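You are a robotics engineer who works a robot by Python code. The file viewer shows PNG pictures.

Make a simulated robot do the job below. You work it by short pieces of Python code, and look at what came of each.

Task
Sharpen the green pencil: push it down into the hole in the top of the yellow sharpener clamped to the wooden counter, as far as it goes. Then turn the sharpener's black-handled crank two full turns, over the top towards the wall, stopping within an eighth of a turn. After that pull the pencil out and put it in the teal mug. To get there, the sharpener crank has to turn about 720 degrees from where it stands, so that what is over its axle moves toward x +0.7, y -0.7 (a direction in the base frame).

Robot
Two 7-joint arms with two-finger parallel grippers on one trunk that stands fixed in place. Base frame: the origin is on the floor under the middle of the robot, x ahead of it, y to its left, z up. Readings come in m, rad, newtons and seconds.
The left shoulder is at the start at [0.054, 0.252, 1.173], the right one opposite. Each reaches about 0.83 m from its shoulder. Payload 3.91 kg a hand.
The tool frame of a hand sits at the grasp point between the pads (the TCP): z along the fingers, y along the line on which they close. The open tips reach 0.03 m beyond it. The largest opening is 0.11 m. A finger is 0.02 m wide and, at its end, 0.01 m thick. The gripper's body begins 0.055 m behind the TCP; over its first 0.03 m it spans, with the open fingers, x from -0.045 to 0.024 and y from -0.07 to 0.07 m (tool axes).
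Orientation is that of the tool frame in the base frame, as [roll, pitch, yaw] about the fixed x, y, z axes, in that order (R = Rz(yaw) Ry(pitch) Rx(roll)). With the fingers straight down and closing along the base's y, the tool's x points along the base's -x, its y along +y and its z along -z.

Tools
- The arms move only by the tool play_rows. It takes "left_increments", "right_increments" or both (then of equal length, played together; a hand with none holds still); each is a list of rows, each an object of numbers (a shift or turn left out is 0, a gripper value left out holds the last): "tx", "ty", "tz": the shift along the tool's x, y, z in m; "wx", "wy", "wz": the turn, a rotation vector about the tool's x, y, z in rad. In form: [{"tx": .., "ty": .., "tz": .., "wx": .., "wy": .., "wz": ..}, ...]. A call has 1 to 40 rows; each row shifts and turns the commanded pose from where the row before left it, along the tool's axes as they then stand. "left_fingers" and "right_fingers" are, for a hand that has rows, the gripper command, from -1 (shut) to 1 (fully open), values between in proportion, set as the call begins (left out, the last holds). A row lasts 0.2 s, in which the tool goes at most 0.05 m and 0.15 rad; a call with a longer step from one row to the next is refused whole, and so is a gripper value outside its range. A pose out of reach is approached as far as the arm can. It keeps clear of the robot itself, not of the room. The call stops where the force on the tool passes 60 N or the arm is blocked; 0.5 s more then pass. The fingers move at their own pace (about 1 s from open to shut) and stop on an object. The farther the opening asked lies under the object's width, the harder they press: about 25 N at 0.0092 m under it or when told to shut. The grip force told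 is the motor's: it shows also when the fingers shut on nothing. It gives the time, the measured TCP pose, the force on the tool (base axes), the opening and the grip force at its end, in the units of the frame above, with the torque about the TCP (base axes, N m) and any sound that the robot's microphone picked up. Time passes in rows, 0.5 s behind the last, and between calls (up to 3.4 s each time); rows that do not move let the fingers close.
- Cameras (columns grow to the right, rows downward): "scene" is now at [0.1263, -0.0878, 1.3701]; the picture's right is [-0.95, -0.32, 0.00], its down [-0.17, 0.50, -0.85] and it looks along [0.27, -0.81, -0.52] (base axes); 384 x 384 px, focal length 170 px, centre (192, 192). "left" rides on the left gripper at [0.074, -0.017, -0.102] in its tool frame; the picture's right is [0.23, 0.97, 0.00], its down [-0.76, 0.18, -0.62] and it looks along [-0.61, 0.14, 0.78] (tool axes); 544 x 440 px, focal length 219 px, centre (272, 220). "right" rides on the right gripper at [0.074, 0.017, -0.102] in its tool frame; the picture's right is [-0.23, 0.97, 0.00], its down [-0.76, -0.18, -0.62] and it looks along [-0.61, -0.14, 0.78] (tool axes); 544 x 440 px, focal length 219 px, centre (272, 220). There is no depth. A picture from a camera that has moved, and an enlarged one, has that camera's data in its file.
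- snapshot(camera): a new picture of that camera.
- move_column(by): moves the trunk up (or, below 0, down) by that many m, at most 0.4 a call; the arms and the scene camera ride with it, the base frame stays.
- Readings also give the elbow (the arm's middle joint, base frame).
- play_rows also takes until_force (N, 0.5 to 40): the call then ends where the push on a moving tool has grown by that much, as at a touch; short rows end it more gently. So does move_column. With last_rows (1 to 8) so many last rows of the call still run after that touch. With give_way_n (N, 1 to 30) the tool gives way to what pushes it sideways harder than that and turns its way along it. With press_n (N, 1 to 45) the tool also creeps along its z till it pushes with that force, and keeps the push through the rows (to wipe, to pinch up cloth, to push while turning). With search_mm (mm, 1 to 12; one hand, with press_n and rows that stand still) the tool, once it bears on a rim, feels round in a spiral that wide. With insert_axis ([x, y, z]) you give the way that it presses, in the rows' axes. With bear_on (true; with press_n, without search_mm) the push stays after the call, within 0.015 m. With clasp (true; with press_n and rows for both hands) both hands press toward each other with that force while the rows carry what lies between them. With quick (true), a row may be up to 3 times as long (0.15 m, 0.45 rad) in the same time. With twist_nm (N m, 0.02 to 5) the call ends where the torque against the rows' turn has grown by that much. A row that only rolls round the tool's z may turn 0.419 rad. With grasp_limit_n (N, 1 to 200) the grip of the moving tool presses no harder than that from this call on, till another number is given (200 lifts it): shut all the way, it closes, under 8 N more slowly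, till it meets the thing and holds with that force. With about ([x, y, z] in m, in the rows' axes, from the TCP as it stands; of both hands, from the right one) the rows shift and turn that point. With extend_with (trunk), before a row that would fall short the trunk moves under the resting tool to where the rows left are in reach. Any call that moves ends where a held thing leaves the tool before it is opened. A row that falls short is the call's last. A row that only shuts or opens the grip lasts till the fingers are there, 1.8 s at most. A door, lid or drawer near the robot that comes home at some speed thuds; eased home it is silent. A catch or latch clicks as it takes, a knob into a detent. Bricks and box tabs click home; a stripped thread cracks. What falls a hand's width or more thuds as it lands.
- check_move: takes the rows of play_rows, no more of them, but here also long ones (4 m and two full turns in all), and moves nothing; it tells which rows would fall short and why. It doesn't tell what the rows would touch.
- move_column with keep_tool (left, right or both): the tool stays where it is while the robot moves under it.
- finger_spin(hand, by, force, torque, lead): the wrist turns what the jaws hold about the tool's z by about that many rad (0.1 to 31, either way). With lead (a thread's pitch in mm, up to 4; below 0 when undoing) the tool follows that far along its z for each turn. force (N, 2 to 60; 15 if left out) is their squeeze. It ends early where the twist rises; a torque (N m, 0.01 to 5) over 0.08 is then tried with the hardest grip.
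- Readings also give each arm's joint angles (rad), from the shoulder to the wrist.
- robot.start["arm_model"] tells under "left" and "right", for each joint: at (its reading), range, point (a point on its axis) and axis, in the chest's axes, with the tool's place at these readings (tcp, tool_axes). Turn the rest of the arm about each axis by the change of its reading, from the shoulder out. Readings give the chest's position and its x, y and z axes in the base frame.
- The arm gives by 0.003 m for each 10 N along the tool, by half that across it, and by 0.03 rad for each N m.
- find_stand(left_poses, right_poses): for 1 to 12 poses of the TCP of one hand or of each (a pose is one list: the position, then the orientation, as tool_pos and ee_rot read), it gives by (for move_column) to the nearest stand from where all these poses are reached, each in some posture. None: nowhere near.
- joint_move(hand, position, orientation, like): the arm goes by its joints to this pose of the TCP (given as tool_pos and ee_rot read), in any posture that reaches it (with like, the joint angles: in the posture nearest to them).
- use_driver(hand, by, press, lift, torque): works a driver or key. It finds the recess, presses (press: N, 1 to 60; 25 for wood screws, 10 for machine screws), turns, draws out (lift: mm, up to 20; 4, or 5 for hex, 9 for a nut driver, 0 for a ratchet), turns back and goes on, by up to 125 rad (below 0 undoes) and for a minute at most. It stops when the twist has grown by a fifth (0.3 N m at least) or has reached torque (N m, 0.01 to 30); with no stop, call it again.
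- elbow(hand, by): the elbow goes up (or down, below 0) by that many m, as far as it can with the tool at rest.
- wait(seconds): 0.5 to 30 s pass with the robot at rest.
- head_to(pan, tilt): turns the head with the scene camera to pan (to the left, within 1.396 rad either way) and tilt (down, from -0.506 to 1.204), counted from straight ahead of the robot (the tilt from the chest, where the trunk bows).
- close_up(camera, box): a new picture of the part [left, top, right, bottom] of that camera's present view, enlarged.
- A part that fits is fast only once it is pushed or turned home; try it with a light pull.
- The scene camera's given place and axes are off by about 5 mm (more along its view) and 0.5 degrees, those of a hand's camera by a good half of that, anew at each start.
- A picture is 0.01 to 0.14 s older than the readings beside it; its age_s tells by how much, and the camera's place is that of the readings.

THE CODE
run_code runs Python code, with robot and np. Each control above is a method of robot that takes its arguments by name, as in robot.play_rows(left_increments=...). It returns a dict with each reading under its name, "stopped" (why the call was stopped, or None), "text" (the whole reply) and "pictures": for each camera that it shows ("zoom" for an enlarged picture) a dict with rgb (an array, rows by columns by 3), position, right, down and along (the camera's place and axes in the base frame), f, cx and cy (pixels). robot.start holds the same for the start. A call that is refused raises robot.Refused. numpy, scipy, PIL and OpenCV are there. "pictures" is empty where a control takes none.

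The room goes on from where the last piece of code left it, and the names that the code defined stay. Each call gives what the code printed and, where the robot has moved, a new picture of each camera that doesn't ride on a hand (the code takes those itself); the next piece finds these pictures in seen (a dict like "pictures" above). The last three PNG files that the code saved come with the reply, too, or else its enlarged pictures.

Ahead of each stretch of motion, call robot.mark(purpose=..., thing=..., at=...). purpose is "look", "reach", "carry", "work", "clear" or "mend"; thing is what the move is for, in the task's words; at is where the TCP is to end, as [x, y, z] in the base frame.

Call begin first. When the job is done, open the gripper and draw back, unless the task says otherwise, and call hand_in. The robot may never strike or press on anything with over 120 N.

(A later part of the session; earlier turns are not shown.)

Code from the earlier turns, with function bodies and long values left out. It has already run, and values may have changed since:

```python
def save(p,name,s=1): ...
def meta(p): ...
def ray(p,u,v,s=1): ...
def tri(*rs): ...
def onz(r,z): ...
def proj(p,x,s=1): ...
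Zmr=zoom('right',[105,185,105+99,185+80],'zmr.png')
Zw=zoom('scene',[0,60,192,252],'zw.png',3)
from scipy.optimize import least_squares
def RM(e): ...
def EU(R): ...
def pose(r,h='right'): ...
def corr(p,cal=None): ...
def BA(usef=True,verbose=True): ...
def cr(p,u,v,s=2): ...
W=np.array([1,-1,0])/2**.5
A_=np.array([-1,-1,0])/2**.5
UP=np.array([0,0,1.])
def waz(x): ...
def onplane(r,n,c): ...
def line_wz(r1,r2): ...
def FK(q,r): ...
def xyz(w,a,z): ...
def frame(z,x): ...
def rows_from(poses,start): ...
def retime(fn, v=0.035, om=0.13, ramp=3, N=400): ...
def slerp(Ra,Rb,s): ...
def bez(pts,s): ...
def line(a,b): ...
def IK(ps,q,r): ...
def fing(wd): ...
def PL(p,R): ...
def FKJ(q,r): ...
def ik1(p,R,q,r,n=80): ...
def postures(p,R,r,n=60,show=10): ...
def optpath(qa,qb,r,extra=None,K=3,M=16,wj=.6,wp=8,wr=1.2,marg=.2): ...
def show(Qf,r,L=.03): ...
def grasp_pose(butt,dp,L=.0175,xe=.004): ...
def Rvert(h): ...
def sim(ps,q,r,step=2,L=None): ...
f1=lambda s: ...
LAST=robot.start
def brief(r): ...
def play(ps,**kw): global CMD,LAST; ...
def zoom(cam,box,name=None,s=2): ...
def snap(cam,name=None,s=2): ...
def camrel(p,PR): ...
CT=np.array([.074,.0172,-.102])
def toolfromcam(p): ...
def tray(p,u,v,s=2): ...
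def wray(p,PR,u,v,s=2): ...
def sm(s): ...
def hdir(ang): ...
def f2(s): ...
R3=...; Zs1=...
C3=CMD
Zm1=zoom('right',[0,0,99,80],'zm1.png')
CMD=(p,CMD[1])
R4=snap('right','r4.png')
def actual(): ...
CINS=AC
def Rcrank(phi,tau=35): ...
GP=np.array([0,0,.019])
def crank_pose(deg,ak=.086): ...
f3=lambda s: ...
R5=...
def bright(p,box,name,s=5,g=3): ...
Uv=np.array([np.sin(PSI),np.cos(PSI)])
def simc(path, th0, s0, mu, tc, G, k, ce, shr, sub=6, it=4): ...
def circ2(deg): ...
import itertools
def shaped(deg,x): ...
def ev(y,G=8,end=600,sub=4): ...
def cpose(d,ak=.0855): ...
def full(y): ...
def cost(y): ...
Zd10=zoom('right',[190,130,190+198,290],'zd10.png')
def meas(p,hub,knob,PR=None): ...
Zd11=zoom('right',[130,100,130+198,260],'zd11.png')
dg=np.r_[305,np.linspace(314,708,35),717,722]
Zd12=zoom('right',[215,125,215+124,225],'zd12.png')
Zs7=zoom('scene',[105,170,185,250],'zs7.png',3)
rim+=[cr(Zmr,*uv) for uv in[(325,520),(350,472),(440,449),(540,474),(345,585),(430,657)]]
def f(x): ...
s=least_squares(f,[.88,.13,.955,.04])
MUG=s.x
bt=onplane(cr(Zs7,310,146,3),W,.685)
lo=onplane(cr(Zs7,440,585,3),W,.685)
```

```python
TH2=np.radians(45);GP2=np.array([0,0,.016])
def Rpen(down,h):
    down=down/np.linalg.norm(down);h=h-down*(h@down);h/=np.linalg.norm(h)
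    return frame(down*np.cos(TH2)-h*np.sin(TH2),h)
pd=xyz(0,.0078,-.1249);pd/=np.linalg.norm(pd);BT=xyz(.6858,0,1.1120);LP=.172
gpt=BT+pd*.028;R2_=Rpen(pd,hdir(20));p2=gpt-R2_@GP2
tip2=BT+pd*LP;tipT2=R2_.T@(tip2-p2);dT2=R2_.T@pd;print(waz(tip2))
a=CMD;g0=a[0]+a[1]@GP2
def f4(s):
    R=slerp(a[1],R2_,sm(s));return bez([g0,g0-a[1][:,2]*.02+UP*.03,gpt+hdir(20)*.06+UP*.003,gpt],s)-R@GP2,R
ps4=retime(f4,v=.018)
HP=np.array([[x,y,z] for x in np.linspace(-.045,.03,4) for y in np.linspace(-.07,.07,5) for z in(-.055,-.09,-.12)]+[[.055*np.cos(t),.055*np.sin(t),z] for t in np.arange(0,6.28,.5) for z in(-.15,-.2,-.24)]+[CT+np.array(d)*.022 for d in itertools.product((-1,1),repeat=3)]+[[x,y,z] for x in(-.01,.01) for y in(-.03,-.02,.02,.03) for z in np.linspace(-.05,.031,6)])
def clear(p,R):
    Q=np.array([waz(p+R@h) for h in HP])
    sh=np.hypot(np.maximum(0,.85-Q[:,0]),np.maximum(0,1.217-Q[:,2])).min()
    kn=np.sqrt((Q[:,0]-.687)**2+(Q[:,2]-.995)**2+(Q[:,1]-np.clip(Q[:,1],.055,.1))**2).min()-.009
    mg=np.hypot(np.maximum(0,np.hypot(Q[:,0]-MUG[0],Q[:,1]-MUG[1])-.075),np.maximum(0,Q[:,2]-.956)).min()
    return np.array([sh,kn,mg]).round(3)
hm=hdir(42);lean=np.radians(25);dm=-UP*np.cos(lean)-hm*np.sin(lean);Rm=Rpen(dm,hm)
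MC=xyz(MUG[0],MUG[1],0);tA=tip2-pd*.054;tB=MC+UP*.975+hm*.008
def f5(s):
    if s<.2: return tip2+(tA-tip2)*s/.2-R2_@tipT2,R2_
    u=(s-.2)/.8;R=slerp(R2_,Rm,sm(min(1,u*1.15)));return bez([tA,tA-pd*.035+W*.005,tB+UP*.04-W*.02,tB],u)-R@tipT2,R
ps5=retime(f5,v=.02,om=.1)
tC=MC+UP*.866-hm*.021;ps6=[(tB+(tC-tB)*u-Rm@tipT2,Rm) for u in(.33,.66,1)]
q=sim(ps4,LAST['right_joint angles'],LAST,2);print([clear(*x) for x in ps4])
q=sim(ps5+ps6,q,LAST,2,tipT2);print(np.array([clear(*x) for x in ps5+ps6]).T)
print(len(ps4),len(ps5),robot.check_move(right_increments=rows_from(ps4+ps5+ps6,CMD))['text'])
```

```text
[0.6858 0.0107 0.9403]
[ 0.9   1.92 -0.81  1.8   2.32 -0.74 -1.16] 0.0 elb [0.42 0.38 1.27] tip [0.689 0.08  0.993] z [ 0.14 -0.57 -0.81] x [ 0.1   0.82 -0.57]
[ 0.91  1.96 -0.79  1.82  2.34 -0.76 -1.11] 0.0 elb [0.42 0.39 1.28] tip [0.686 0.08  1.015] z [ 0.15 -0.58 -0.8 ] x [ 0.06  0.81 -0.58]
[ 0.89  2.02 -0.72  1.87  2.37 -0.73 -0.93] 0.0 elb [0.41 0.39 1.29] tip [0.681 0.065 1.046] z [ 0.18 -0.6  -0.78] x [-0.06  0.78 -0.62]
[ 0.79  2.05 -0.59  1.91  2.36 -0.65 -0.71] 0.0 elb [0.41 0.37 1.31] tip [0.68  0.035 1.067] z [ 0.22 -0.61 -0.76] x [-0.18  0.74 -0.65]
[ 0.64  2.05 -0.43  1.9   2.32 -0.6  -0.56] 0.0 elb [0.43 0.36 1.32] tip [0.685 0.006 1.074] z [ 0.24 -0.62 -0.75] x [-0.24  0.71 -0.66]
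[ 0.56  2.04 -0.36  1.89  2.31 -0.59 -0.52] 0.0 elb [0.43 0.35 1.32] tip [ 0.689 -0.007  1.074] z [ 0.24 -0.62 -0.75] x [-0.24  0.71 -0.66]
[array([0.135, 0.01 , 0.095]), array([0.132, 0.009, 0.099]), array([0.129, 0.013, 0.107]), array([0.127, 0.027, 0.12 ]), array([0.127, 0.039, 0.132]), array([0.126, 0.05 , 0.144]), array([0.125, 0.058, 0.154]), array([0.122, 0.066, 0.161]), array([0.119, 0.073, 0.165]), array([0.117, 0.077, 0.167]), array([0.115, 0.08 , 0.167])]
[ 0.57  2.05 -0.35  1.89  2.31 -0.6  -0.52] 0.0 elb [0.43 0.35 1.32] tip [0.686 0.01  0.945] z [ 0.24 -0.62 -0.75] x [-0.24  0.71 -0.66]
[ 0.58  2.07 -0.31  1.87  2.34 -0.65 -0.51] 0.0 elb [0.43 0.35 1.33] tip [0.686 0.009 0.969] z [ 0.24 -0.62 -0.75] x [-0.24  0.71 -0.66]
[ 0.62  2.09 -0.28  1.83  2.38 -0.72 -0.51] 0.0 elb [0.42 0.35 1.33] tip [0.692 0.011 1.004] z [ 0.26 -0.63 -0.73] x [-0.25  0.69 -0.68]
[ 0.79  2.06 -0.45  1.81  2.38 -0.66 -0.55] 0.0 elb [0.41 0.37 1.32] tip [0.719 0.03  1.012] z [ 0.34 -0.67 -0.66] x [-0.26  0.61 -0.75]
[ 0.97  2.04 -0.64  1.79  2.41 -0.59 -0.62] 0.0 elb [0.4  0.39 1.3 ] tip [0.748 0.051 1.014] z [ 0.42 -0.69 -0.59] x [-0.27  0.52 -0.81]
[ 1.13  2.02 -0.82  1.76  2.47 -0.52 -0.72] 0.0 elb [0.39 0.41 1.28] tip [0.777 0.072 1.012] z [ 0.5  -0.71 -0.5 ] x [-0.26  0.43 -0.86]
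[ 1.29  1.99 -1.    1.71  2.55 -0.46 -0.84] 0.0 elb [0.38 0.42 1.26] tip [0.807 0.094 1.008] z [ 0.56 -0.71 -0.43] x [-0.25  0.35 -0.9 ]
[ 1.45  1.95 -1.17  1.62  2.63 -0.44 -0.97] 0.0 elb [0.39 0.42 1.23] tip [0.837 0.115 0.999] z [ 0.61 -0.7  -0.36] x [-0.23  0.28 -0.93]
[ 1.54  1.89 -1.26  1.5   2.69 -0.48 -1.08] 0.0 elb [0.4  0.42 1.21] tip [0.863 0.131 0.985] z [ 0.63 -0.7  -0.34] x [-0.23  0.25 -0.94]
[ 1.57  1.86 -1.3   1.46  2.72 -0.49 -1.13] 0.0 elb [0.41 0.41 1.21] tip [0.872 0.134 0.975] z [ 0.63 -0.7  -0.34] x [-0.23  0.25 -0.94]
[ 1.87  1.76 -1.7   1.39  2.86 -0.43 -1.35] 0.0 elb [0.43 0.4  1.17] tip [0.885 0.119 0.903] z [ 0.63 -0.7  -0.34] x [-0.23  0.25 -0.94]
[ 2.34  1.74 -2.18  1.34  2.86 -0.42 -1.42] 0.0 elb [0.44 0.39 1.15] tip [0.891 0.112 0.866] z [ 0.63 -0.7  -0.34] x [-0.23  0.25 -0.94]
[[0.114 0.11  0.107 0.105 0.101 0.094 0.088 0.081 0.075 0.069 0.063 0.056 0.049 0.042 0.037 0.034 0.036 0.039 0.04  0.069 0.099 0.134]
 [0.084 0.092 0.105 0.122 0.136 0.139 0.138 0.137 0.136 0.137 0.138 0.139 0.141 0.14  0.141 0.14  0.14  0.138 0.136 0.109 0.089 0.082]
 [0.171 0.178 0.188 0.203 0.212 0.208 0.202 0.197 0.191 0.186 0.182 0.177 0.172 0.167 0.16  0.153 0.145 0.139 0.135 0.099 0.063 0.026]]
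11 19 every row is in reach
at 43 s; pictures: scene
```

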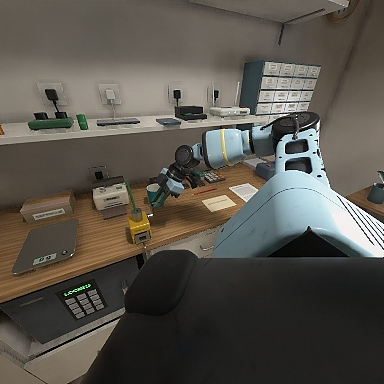

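```python
def plan(th2,hmd,ln,gd=.028):
    global TH2,gpt,R2_,p2,tipT2,dT2,hm,lean,dm,Rm,tA,tB,tC,ps4,ps5,ps6
    TH2=np.radians(th2);gpt=BT+pd*gd;R2_=Rpen(pd,hdir(20));p2=gpt-R2_@GP2;tipT2=R2_.T@(tip2-p2);dT2=R2_.T@pd
    hm=hdir(hmd);lean=np.radians(ln);dm=-UP*np.cos(lean)-hm*np.sin(lean);Rm=Rpen(dm,hm);tB=MC+UP*.973+hm*.008;tC=MC+UP*.866-hm*.021
    ps4=retime(f4,v=.018);ps5=retime(f5,v=.02,om=.1);ps6=[(tB+(tC-tB)*u-Rm@tipT2,Rm) for u in(.2,.4,.6,.8,1)]
    q=LAST['right_joint angles'];qs=[]
    for p,R in ps4+ps5+ps6: q,e,_=ik1(p,R,q,LAST);qs.append(q)
    qs=np.array(qs);print(th2,hmd,ln,gd,'q5max',qs[:,4].max().round(2),'q6',qs[:,5].max().round(2),'step',np.abs(np.diff(qs,axis=0)).max().round(2),np.array([clear(*x) for x in ps5+ps6]).min(0),qs[-1].round(2))
for args in[(45,50,25),(45,58,22),(40,55,24,.035),(40,62,24,.035),(38,48,22,.04),(40,70,24,.035)]: plan(*args)
```

```text
45 50 25 0.028 q5max 2.84 q6 -0.17 step 0.2 [0.046 0.065 0.026] [ 2.06  1.75 -1.96  1.49  2.84 -0.17 -1.32]
45 58 22 0.028 q5max 2.37 q6 0.1 step 0.11 [0.049 0.049 0.028] [ 0.86  1.78 -0.97  1.59  2.21  0.1  -0.41]
40 55 24 0.035 q5max 2.34 q6 -0.06 step 0.13 [0.047 0.055 0.02 ] [ 1.2   1.74 -1.22  1.54  2.27 -0.06 -0.57]
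40 62 24 0.035 q5max 2.34 q6 0.28 step 0.13 [0.057 0.039 0.02 ] [ 0.28  1.95 -0.62  1.63  2.28  0.28 -0.21]
38 48 22 0.04 q5max 2.54 q6 -0.29 step 0.13 [0.034 0.071 0.016] [ 1.23  1.69 -1.19  1.4   2.54 -0.29 -0.92]
40 70 24 0.035 q5max 2.51 q6 0.55 step 0.16 [0.068 0.027 0.02 ] [-0.11  2.24 -0.57  1.7   2.51  0.55  0.  ]
at 43 s; pictures: none, as the robot has not moved
```

```python
plan(40,47,22,.034)
c=robot.check_move(right_increments=rows_from(ps4+ps5+ps6,CMD))['text'];print(c)
if 'every row' in c:
    robot.mark(purpose='clear',thing='crank handle',at=CMD[0].tolist())
    r=play([CMD],right_fingers=fing(.04),grasp_limit_n=200);assert r['right_grip_width']>.03
    robot.mark(purpose='reach',thing='green pencil in the sharpener',at=p2.tolist())
    r=play(ps4)
    R6=snap('right','r6.png');Zd13=zoom('right',[200,120,200+149,240],'zd13.png');Zs8=zoom('scene',[105,165,185,245],'zs8.png',3)
```

```text
40 47 22 0.034 q5max 2.66 q6 -0.3 step 0.13 [0.031 0.072 0.022] [ 1.36  1.7  -1.31  1.4   2.66 -0.3  -1.06]
every row is in reach
stop: None t 43.5 tcp [0.6841 0.0967 1.0119] err mm [-0.7  0.3 -0.7] rot err [-0.0004 -0.0011  0.001 ] F [-0.6 -0.3 -0.1] T [-0.01 -0.    0.01] w 0.0398 0.1 q [0.895, 1.915, -0.813, 1.796, 2.311, -0.738, -1.159] elb [0.43 0.39 1.26]
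{'left_mean force': [-0.06, -0.26, 0.32], 'right_mean force': [-0.51, 0.55, 0.24], "right joints allow a turn about the tool's z of": [4.538, -1.92]}
stop: None t 46.1 tcp [0.6821 0.009  1.0908] err mm [-0.1 -2.  -0.1] rot err [-0.0028  0.0007 -0.0038] F [ 0.4 -0.4 -0.3] T [-0.03 -0.01  0.02] w 0.0398 0.1 q [0.457, 2.075, -0.272, 1.864, 2.283, -0.649, -0.468] elb [0.44 0.34 1.33]
{"right joints allow a turn about the tool's z of": [3.84, -2.793]}
at 46 s; pictures: scene, r6.png, zd13.png, zs8.png
```

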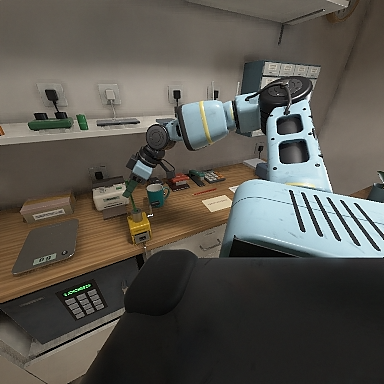

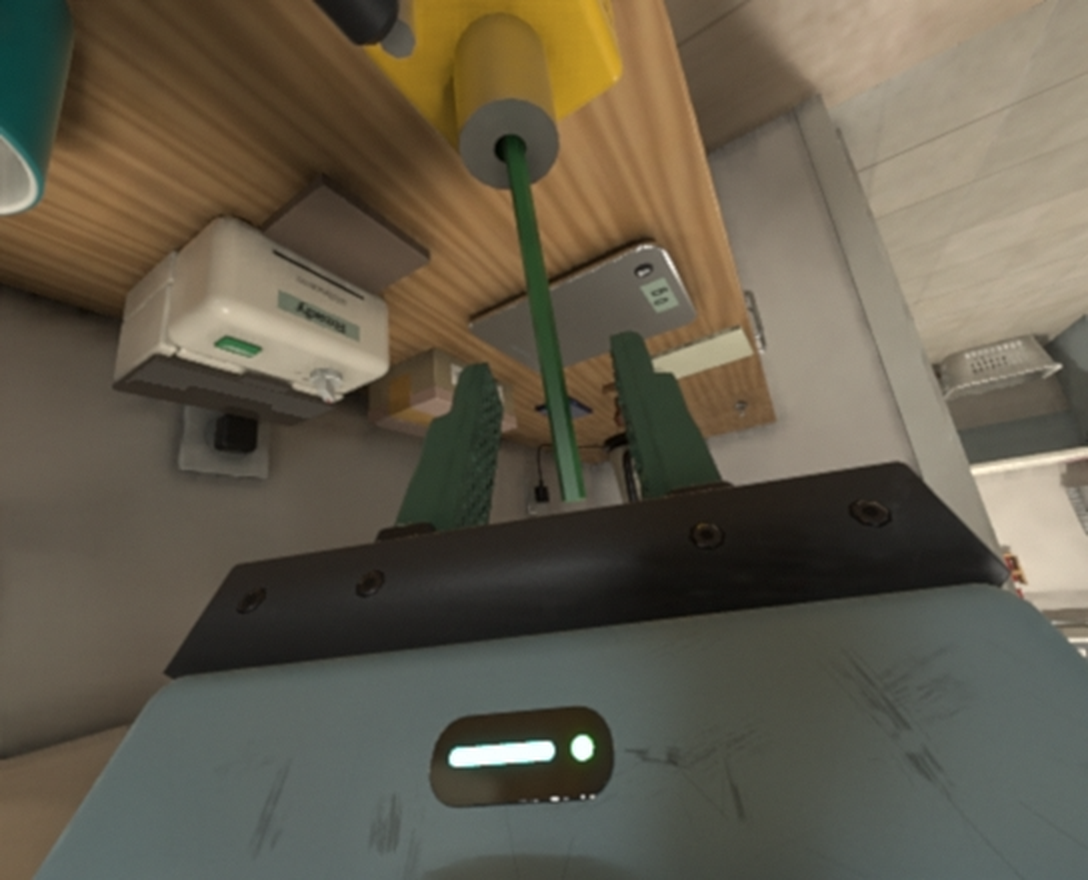

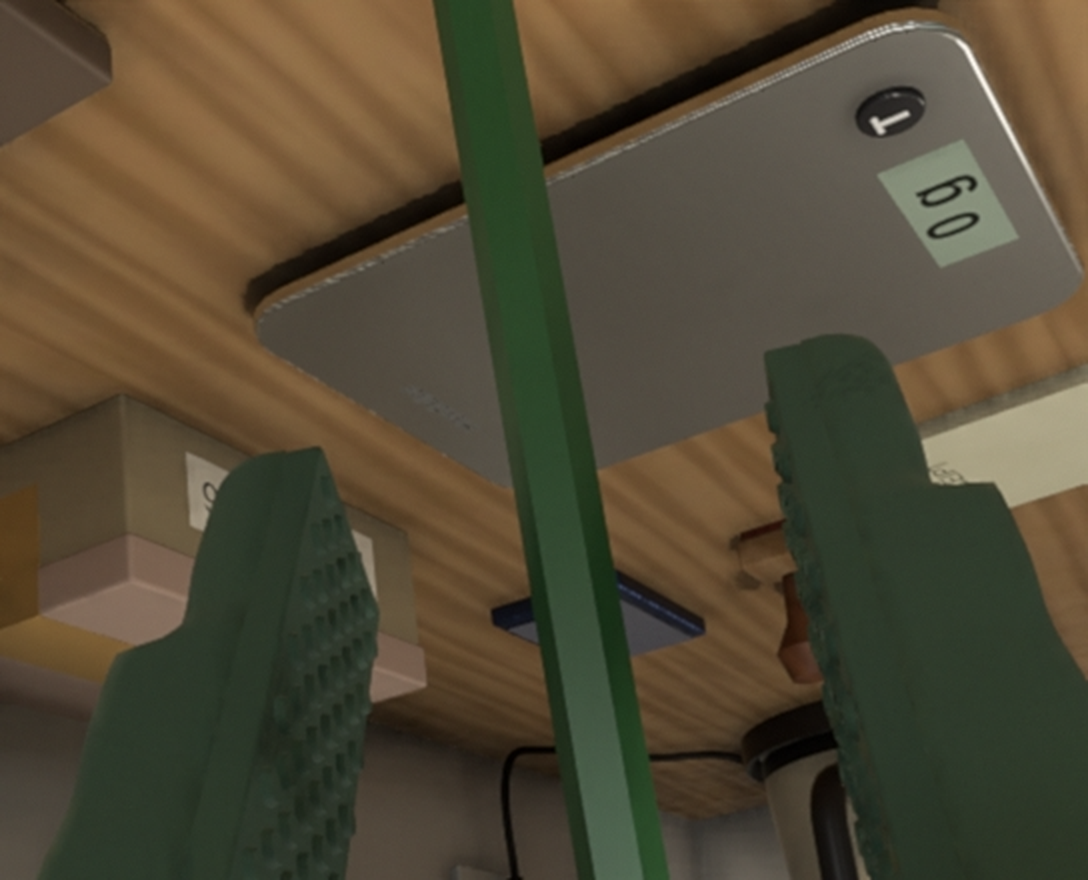

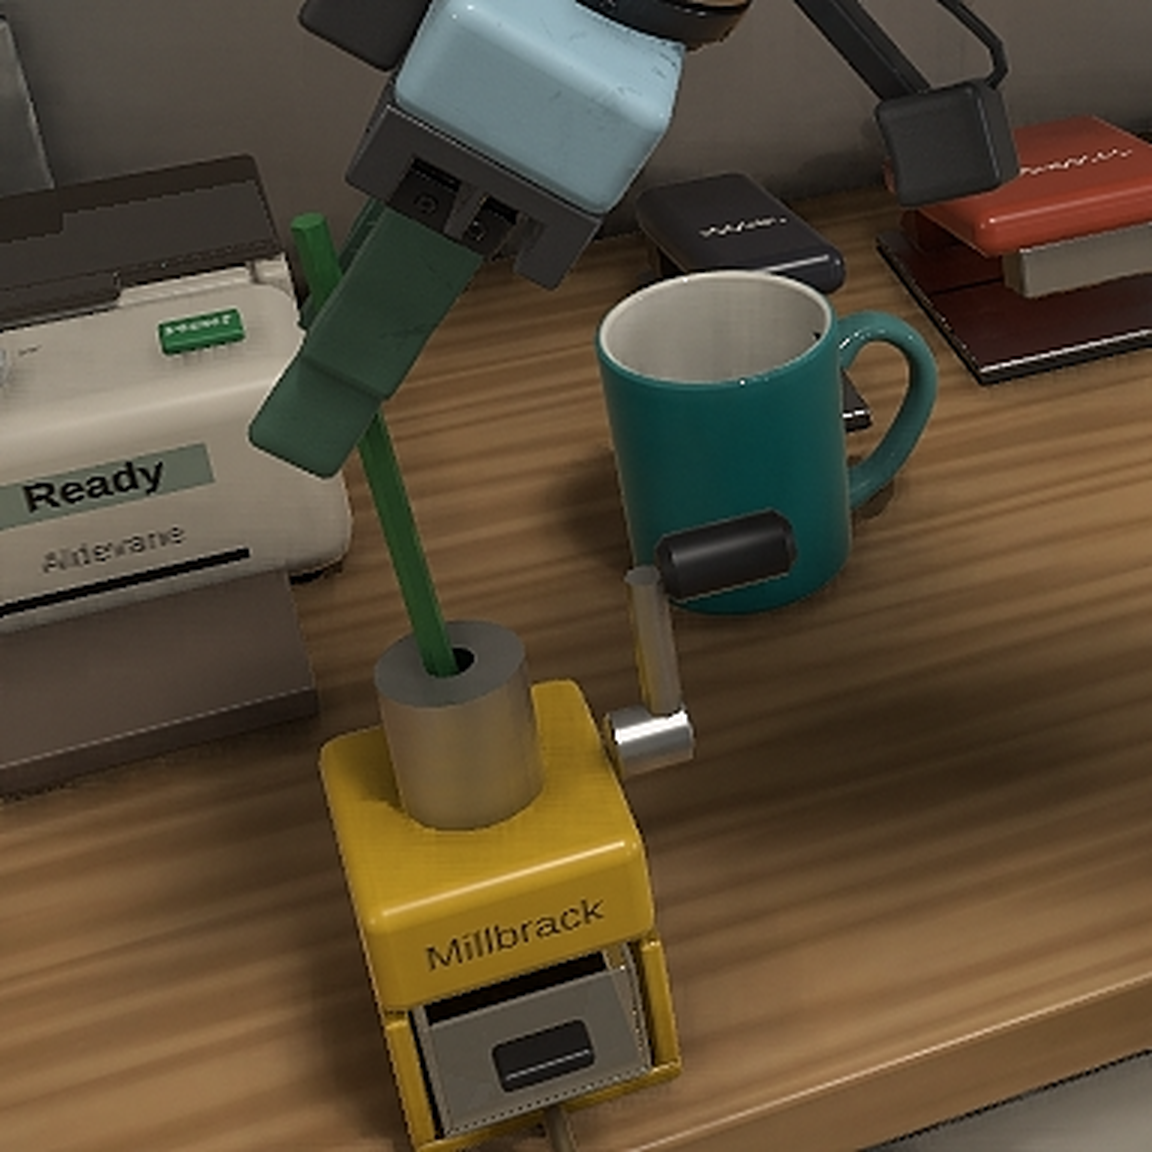

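```python
r=play([CMD],right_fingers=-1)
assert .004<r['right_grip_width']<.009 and np.linalg.norm(r['right_contact_force'])<6
tA=tip2+UP*.057
def f5(s):
    if s<.2: return tip2+(tA-tip2)*s/.2-R2_@tipT2,R2_
    u=(s-.2)/.8;R=slerp(R2_,Rm,sm(min(1,u*1.15)));return bez([tA,tA+UP*.032,tB+UP*.035-W*.02,tB],u)-R@tipT2,R
ps5=retime(f5,v=.018,om=.1);print(np.array([clear(*x) for x in ps5]).min(0),[waz(p+R@tipT2).round(3) for p,R in ps5[:10]])
c=robot.check_move(right_increments=rows_from(ps5+ps6,CMD))['text'];print(c);assert 'every row' in c
robot.mark(purpose='carry',thing='green pencil, out of the sharpener and into the teal mug',at=ps6[-1][0].tolist())
r=play(ps5)
R7=snap('right','r7.png');Zt4=zoom('right',[170,0,170+161,130],'zt4.png');Zs9=zoom('scene',[120,115,216,211],'zs9.png',3)
```

```text
stop: None t 46.9 tcp [0.6824 0.0091 1.0909] err mm [ 0.2 -1.9 -0. ] rot err [-0.0028  0.0007 -0.0038] F [-0.4 -0.1  0.3] T [0.02 0.02 0.04] w 0.0062 25.1 q [0.459, 2.075, -0.272, 1.864, 2.283, -0.648, -0.469] elb [0.44 0.34 1.33]
{'left_mean force': [0.01, 0.35, -0.08], 'right_mean force': [-0.06, -0.23, 0.16], "right joints allow a turn about the tool's z of": [3.84, -2.793]}
[0.033 0.077 0.129] [array([0.686, 0.011, 0.945]), array([0.686, 0.011, 0.953]), array([0.686, 0.011, 0.966]), array([0.686, 0.011, 0.984]), array([0.687, 0.011, 1.001]), array([0.698, 0.019, 1.009]), array([0.711, 0.029, 1.012]), array([0.724, 0.038, 1.013]), array([0.737, 0.048, 1.013]), array([0.751, 0.058, 1.012])]
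every row is in reach
stop: None t 51.2 tcp [0.8242 0.1772 1.109 ] err mm [ 0.8 -0.8  0.5] rot err [ 0.0005 -0.0047  0.001 ] F [ 0.1 -0.1  0.1] T [ 0.02  0.02 -0.01] w 0.0062 25.3 q [1.211, 1.876, -0.995, 1.503, 2.429, -0.443, -0.726] elb [0.42 0.4  1.24]
{"right joints allow a turn about the tool's z of": [4.014, -2.443]}
at 51 s; pictures: scene, r7.png, zt4.png, zs9.png
```

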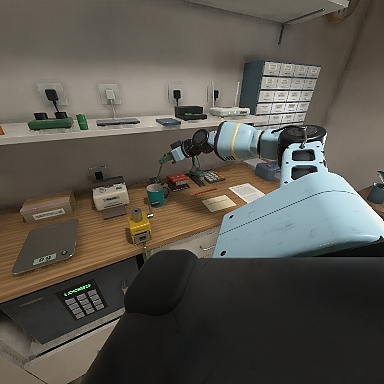

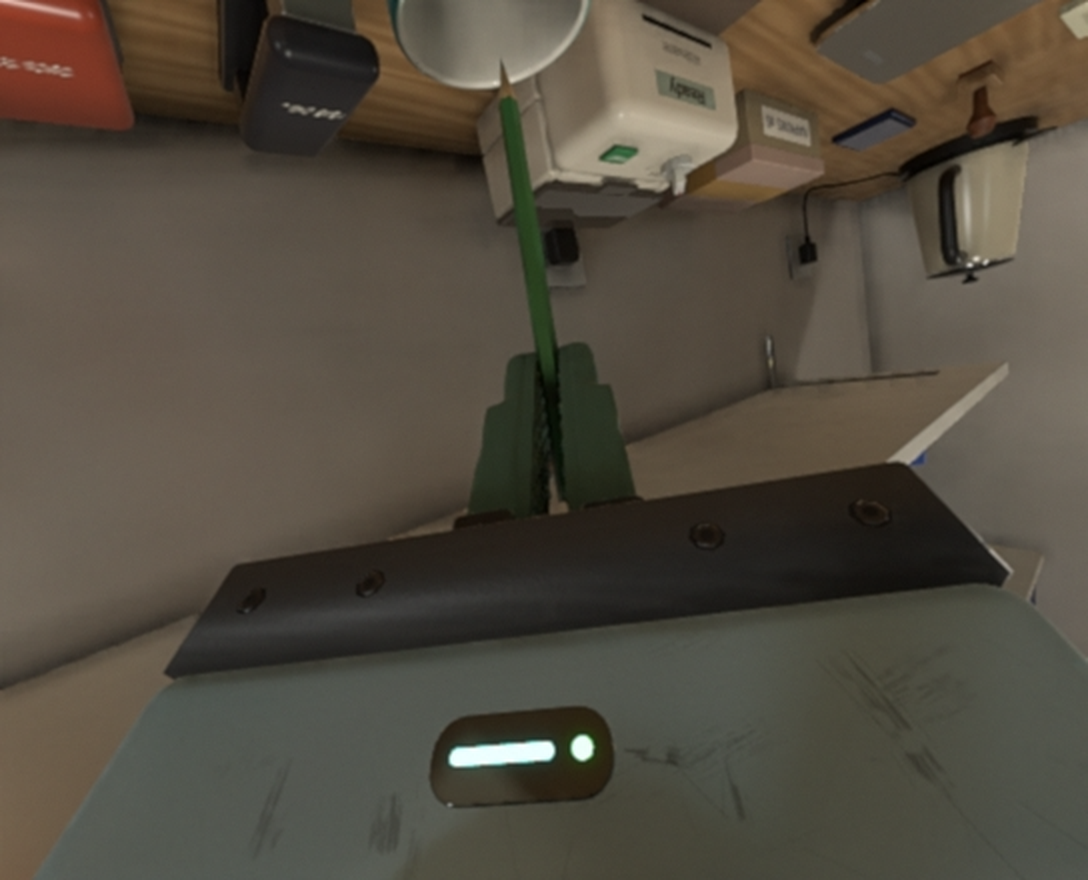

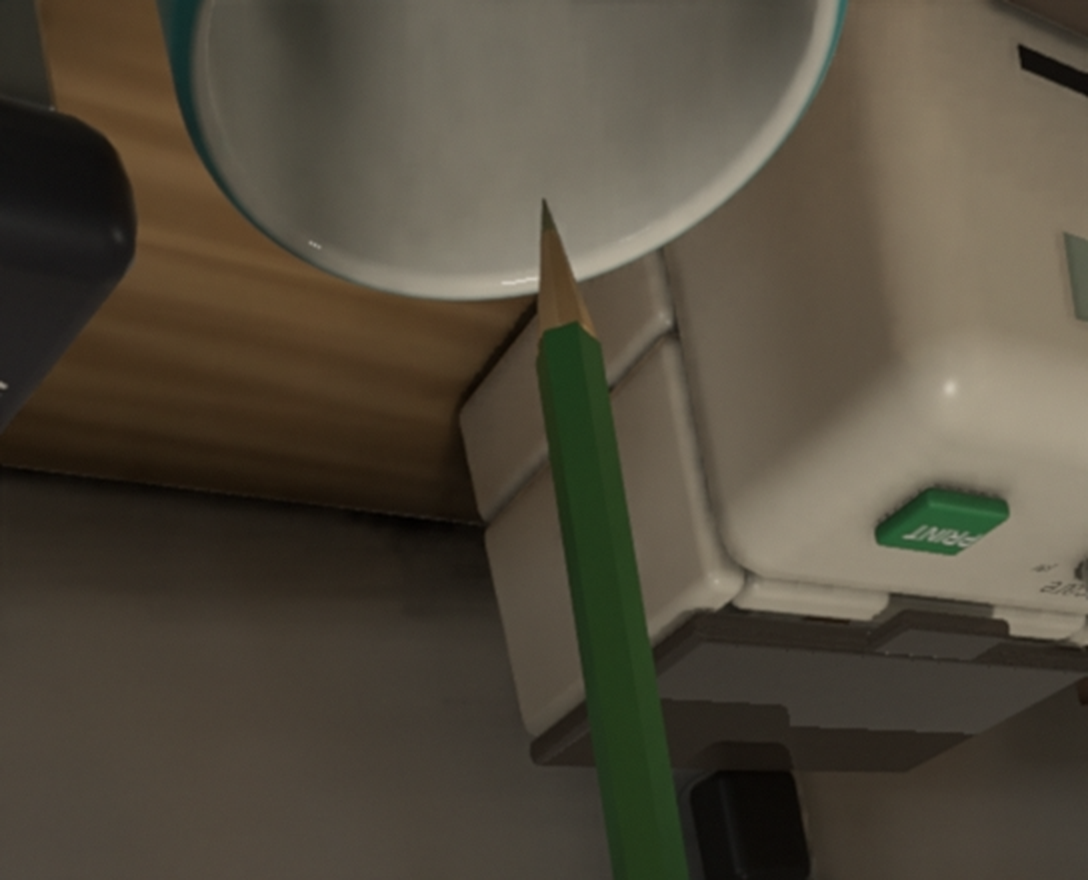

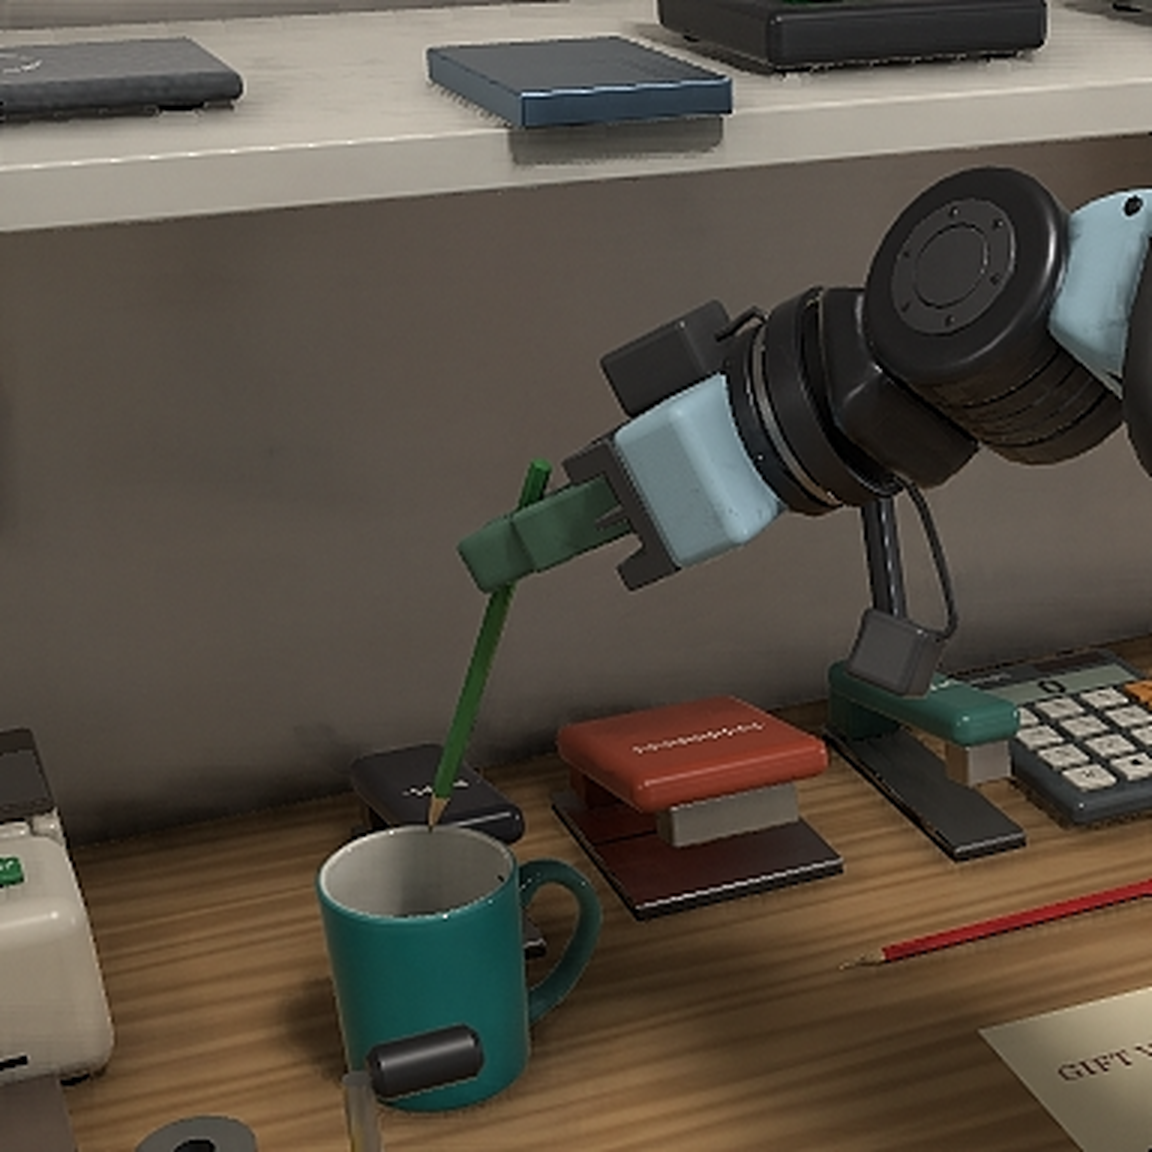

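```python
tp,e=tri(wray(Zt4,CMD,544,197),cr(Zs9,429,833,3));print(waz(tp),e,waz(tB))
rim2=rim+[wray(Zt4,CMD,*uv) for uv in[(199,0),(195,110),(260,225),(380,288),(500,297),(700,218),(800,110),(841,10)]]
s=least_squares(lambda x:[np.hypot(*(waz(onz(r_,x[2]))[:2]-x[:2]))-x[3] for r_ in rim2],MUG);print(s.x,np.abs(s.fun).max())
assert np.linalg.norm(tp-tB)<.008
MC=xyz(s.x[0],s.x[1],0);tC=MC+UP*.880-hm*.019;a=CMD
path=[(tC-tp)*u for u in np.linspace(0,1,21)[1:]]+[tC-tp-UP*d for d in np.arange(.0018,.0199,.0018)]
ps=[(a[0]+d,a[1]) for d in path];print(clear(*ps[-1]))
c=robot.check_move(right_increments=rows_from(ps,CMD))['text'];print(c);assert 'every row' in c
fkA=FKJ(LAST['right_joint angles'],LAST)[0]
r=play(ps,until_force=2.5)
dd=FKJ(LAST['right_joint angles'],LAST)[0]-fkA;print('tip',waz(tp+dd))
if r['stopped']:
    zs=np.array([d[2] for d in path])[::-1];CMD=(a[0]+np.array([np.interp(dd[2],zs,np.array(path)[::-1,i]) for i in range(3)]),a[1])
R8=snap('right','r8.png');Zs10=zoom('scene',[120,150,200,230],'zs10.png',3)
```

```text
[0.8711 0.1331 0.9732] [0.4, 0.4] [0.8715 0.1331 0.973 ]
[0.8773 0.1277 0.955  0.0384] 0.0013512440865961414
[0.127 0.072 0.016]
every row is in reach
stop: stopped in row 31 (right hand): the force on the tool changed by as much as was asked; the commanded pose now lies on the row's line, as far along as the tool got t 58.0 tcp [0.8424 0.1595 0.9993] err mm [-1.1 -0.1  3.8] rot err [ 0.0002 -0.0044 -0.0009] F [0.  0.  1.5] T [-0.01 -0.    0.02] w 0.0062 25.2 q [1.368, 1.698, -1.321, 1.401, 2.667, -0.297, -1.068] elb [0.45 0.38 1.19]
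{"right joints allow a turn about the tool's z of": [4.189, -2.094], 'stopped in row 31 (right hand)': "the force on the tool changed by as much as was asked; the commanded pose now lies on the row's line, as far along as the tool got"}
tip [0.8903 0.1159 0.8642]
at 58 s; pictures: scene, r8.png, zs10.png
```

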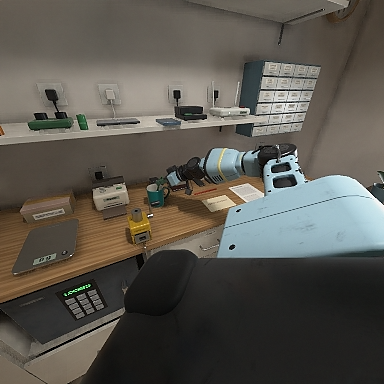

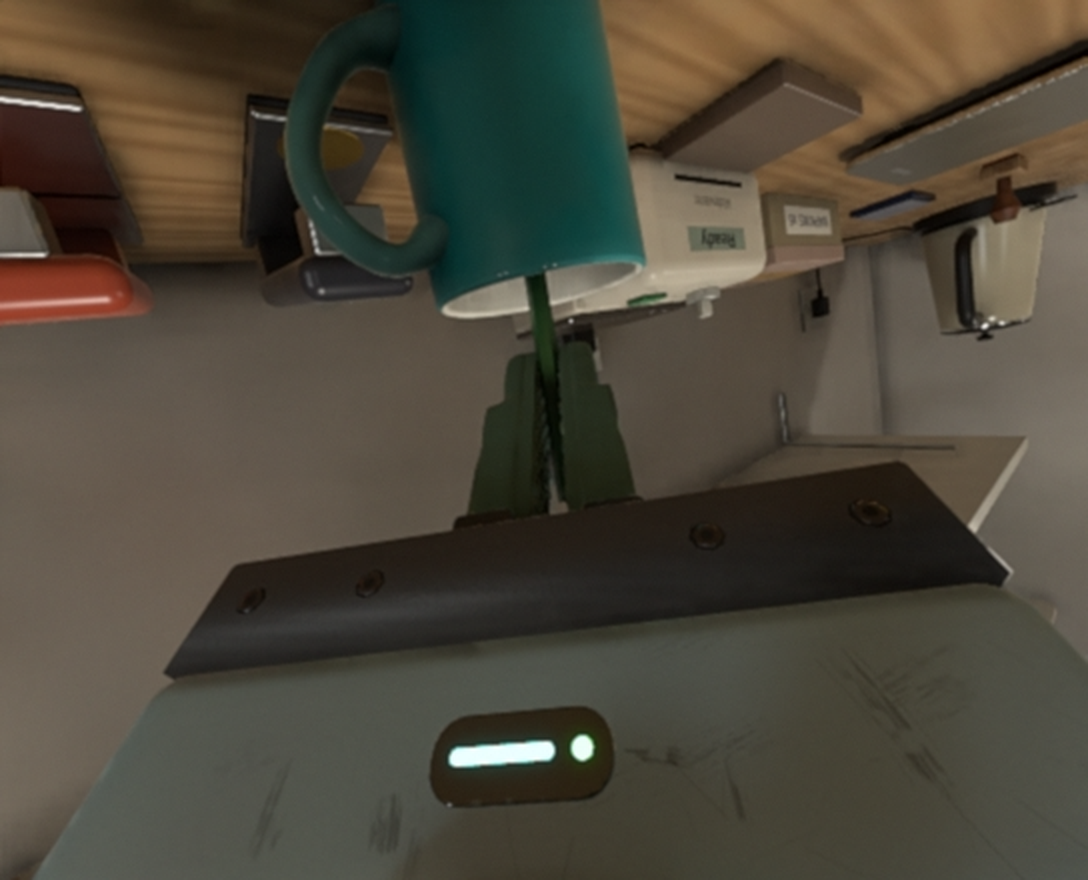

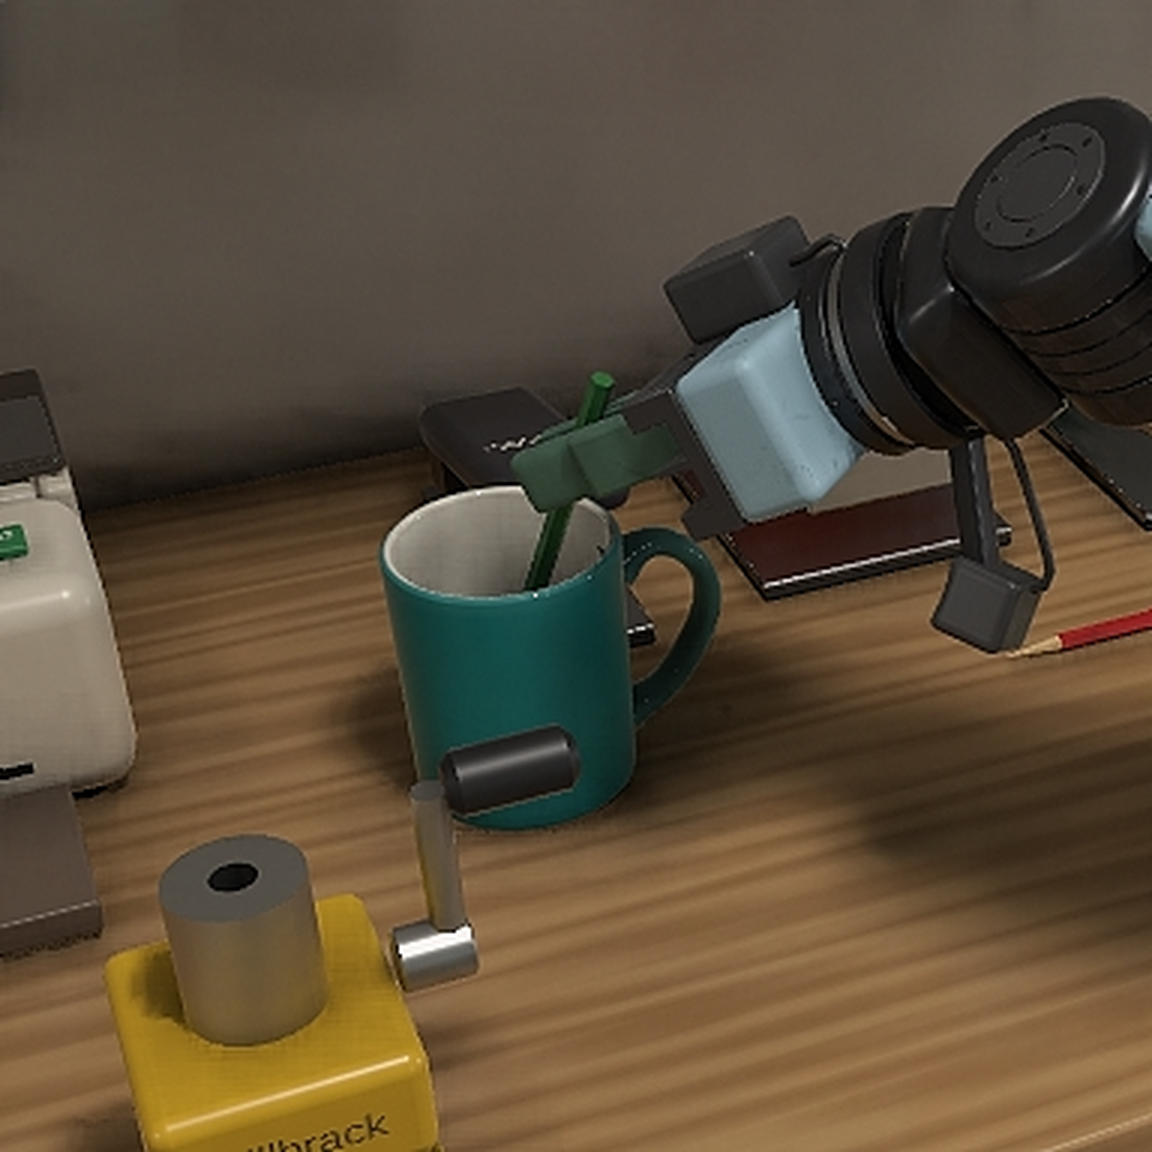

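```python
a=CMD;pe=a[0]-a[1][:,2]*.14+UP*.05-W*.02
robot.mark(purpose='clear',thing='green pencil in the teal mug',at=pe.tolist())
r=play([CMD],right_fingers=fing(.06))
R9=snap('right','r9.png');Zs11=zoom('scene',[120,150,200,230],'zs11.png',2)
ps7=retime(lambda s:(bez([a[0],a[0]-a[1][:,2]*.07+UP*.01,pe],s),a[1]),v=.025)
print(np.array([clear(*x) for x in ps7]).min(0),robot.check_move(right_increments=rows_from(ps7,CMD))['text'])
```

```text
stop: None t 58.8 tcp [0.8424 0.1595 0.9991] err mm [-1.2 -0.2 -0.4] rot err [ 0.0002 -0.0044 -0.0009] F [-0.4  0.4  0.2] T [-0.01 -0.01  0.01] w 0.0601 0.1 q [1.367, 1.698, -1.321, 1.403, 2.669, -0.297, -1.068] elb [0.45 0.38 1.19]
{'left_mean force': [0.07, 0.17, 0.23], 'right_mean force': [-0.05, -0.17, 0.14], "right joints allow a turn about the tool's z of": [4.189, -2.094]}
[0.091 0.072 0.023] every row is in reach
at 59 s; pictures: scene, r9.png, zs11.png
```

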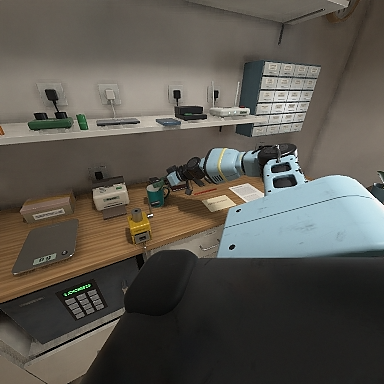

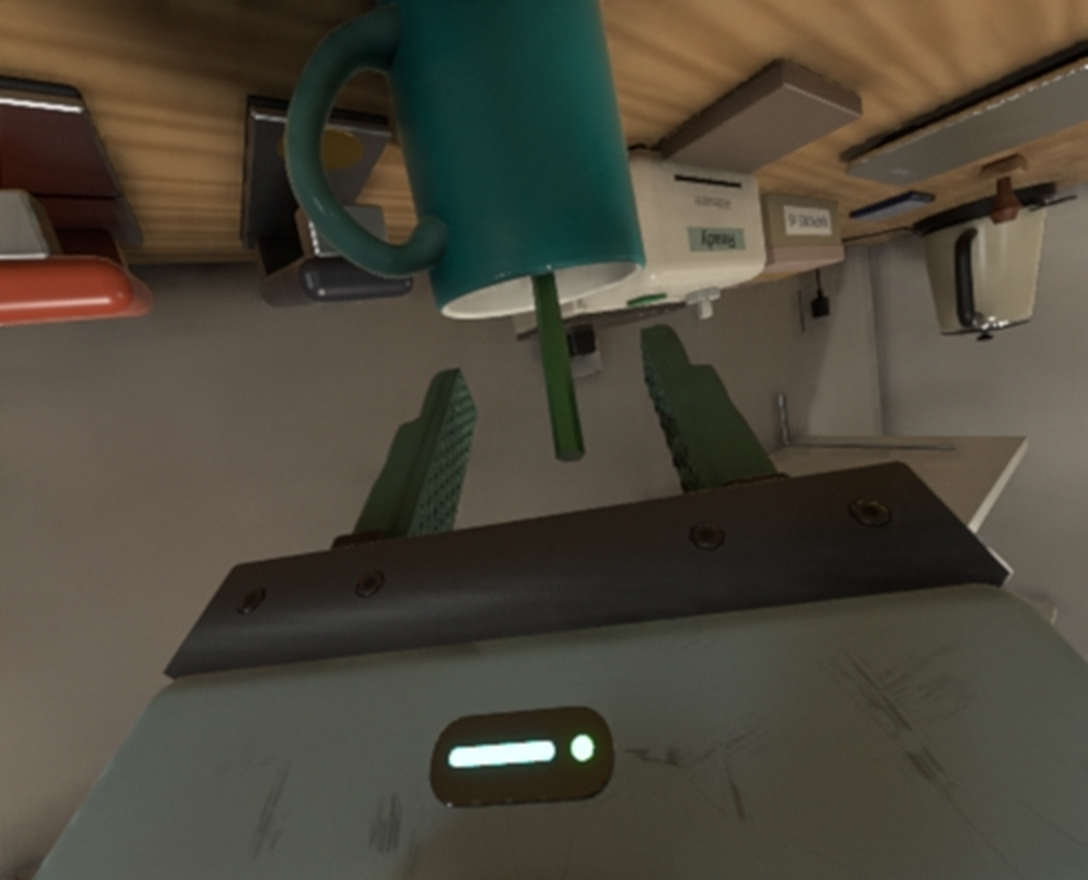

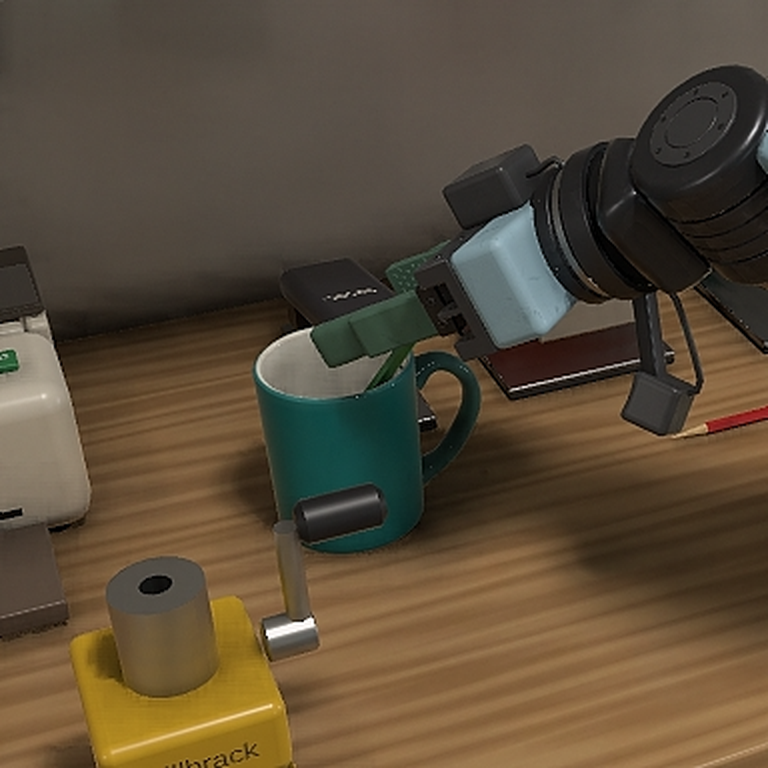

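```python
pe=a[0]-a[1][:,2]*.17+UP*.05-W*.03
ps7=retime(lambda s:(bez([a[0],a[0]-a[1][:,2]*.09+UP*.01,pe],s),a[1]),v=.028)
c=robot.check_move(right_increments=rows_from(ps7,CMD))['text'];print(c,np.array([clear(*x) for x in ps7]).min(0));assert 'every row' in c
robot.mark(purpose='clear',thing='green pencil in the teal mug',at=pe.tolist())
r=play(ps7,right_fingers=1)
Ze1=zoom('scene',[110,150,250,290],'ze1.png',2);Ze2=zoom('scene',[120,165,200,245],'ze2.png',3)
```

```text
every row is in reach [0.098 0.072 0.024]
stop: None t 61.4 tcp [0.7045 0.2624 1.1298] err mm [0.7 0.4 0.5] rot err [ 0.0002 -0.0044 -0.0019] F [-0.3  1.   0. ] T [-0.01 -0.02  0.01] w 0.1094 0.1 q [1.66, 2.262, -1.351, 1.836, 2.429, -0.55, -0.777] elb [0.29 0.46 1.24]
{"right joints allow a turn about the tool's z of": [4.014, -2.618]}
at 61 s; pictures: scene, ze1.png, ze2.png
```

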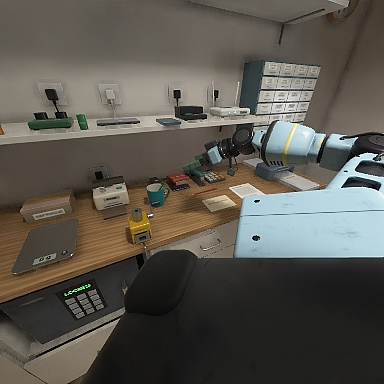

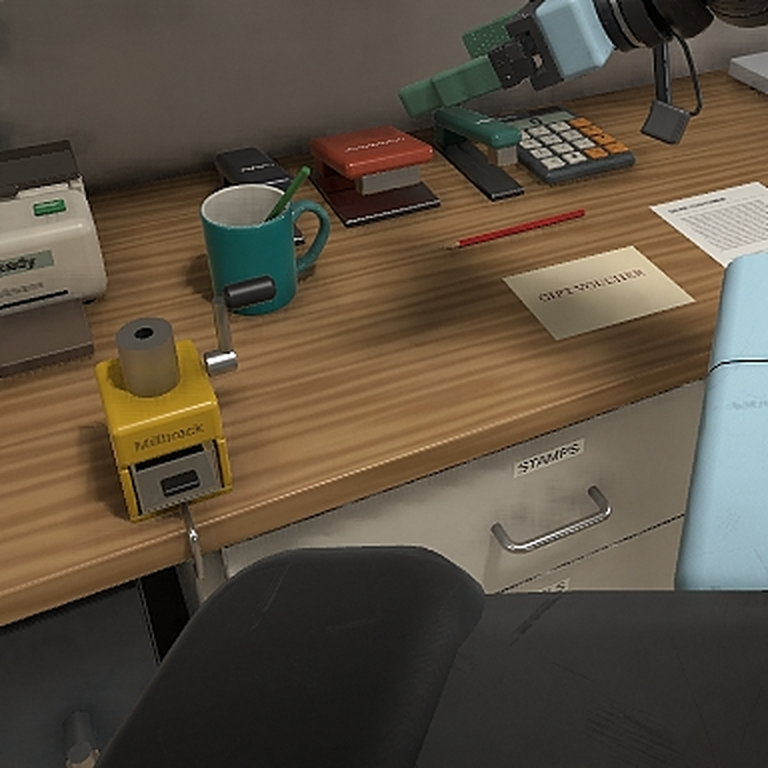

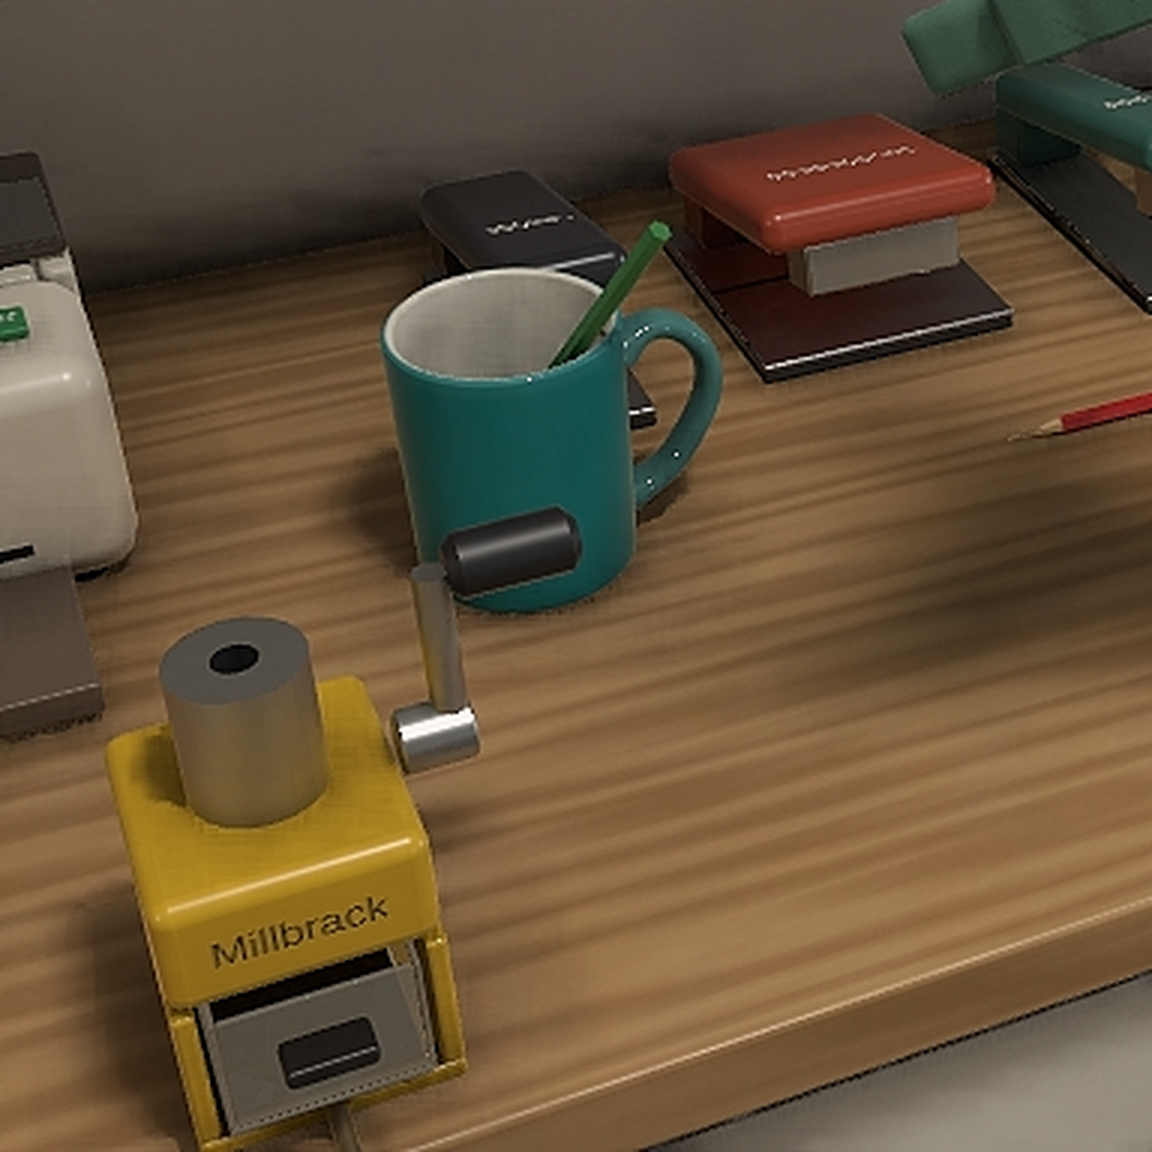

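Request:
hand_in()

```text
Handed in.
```

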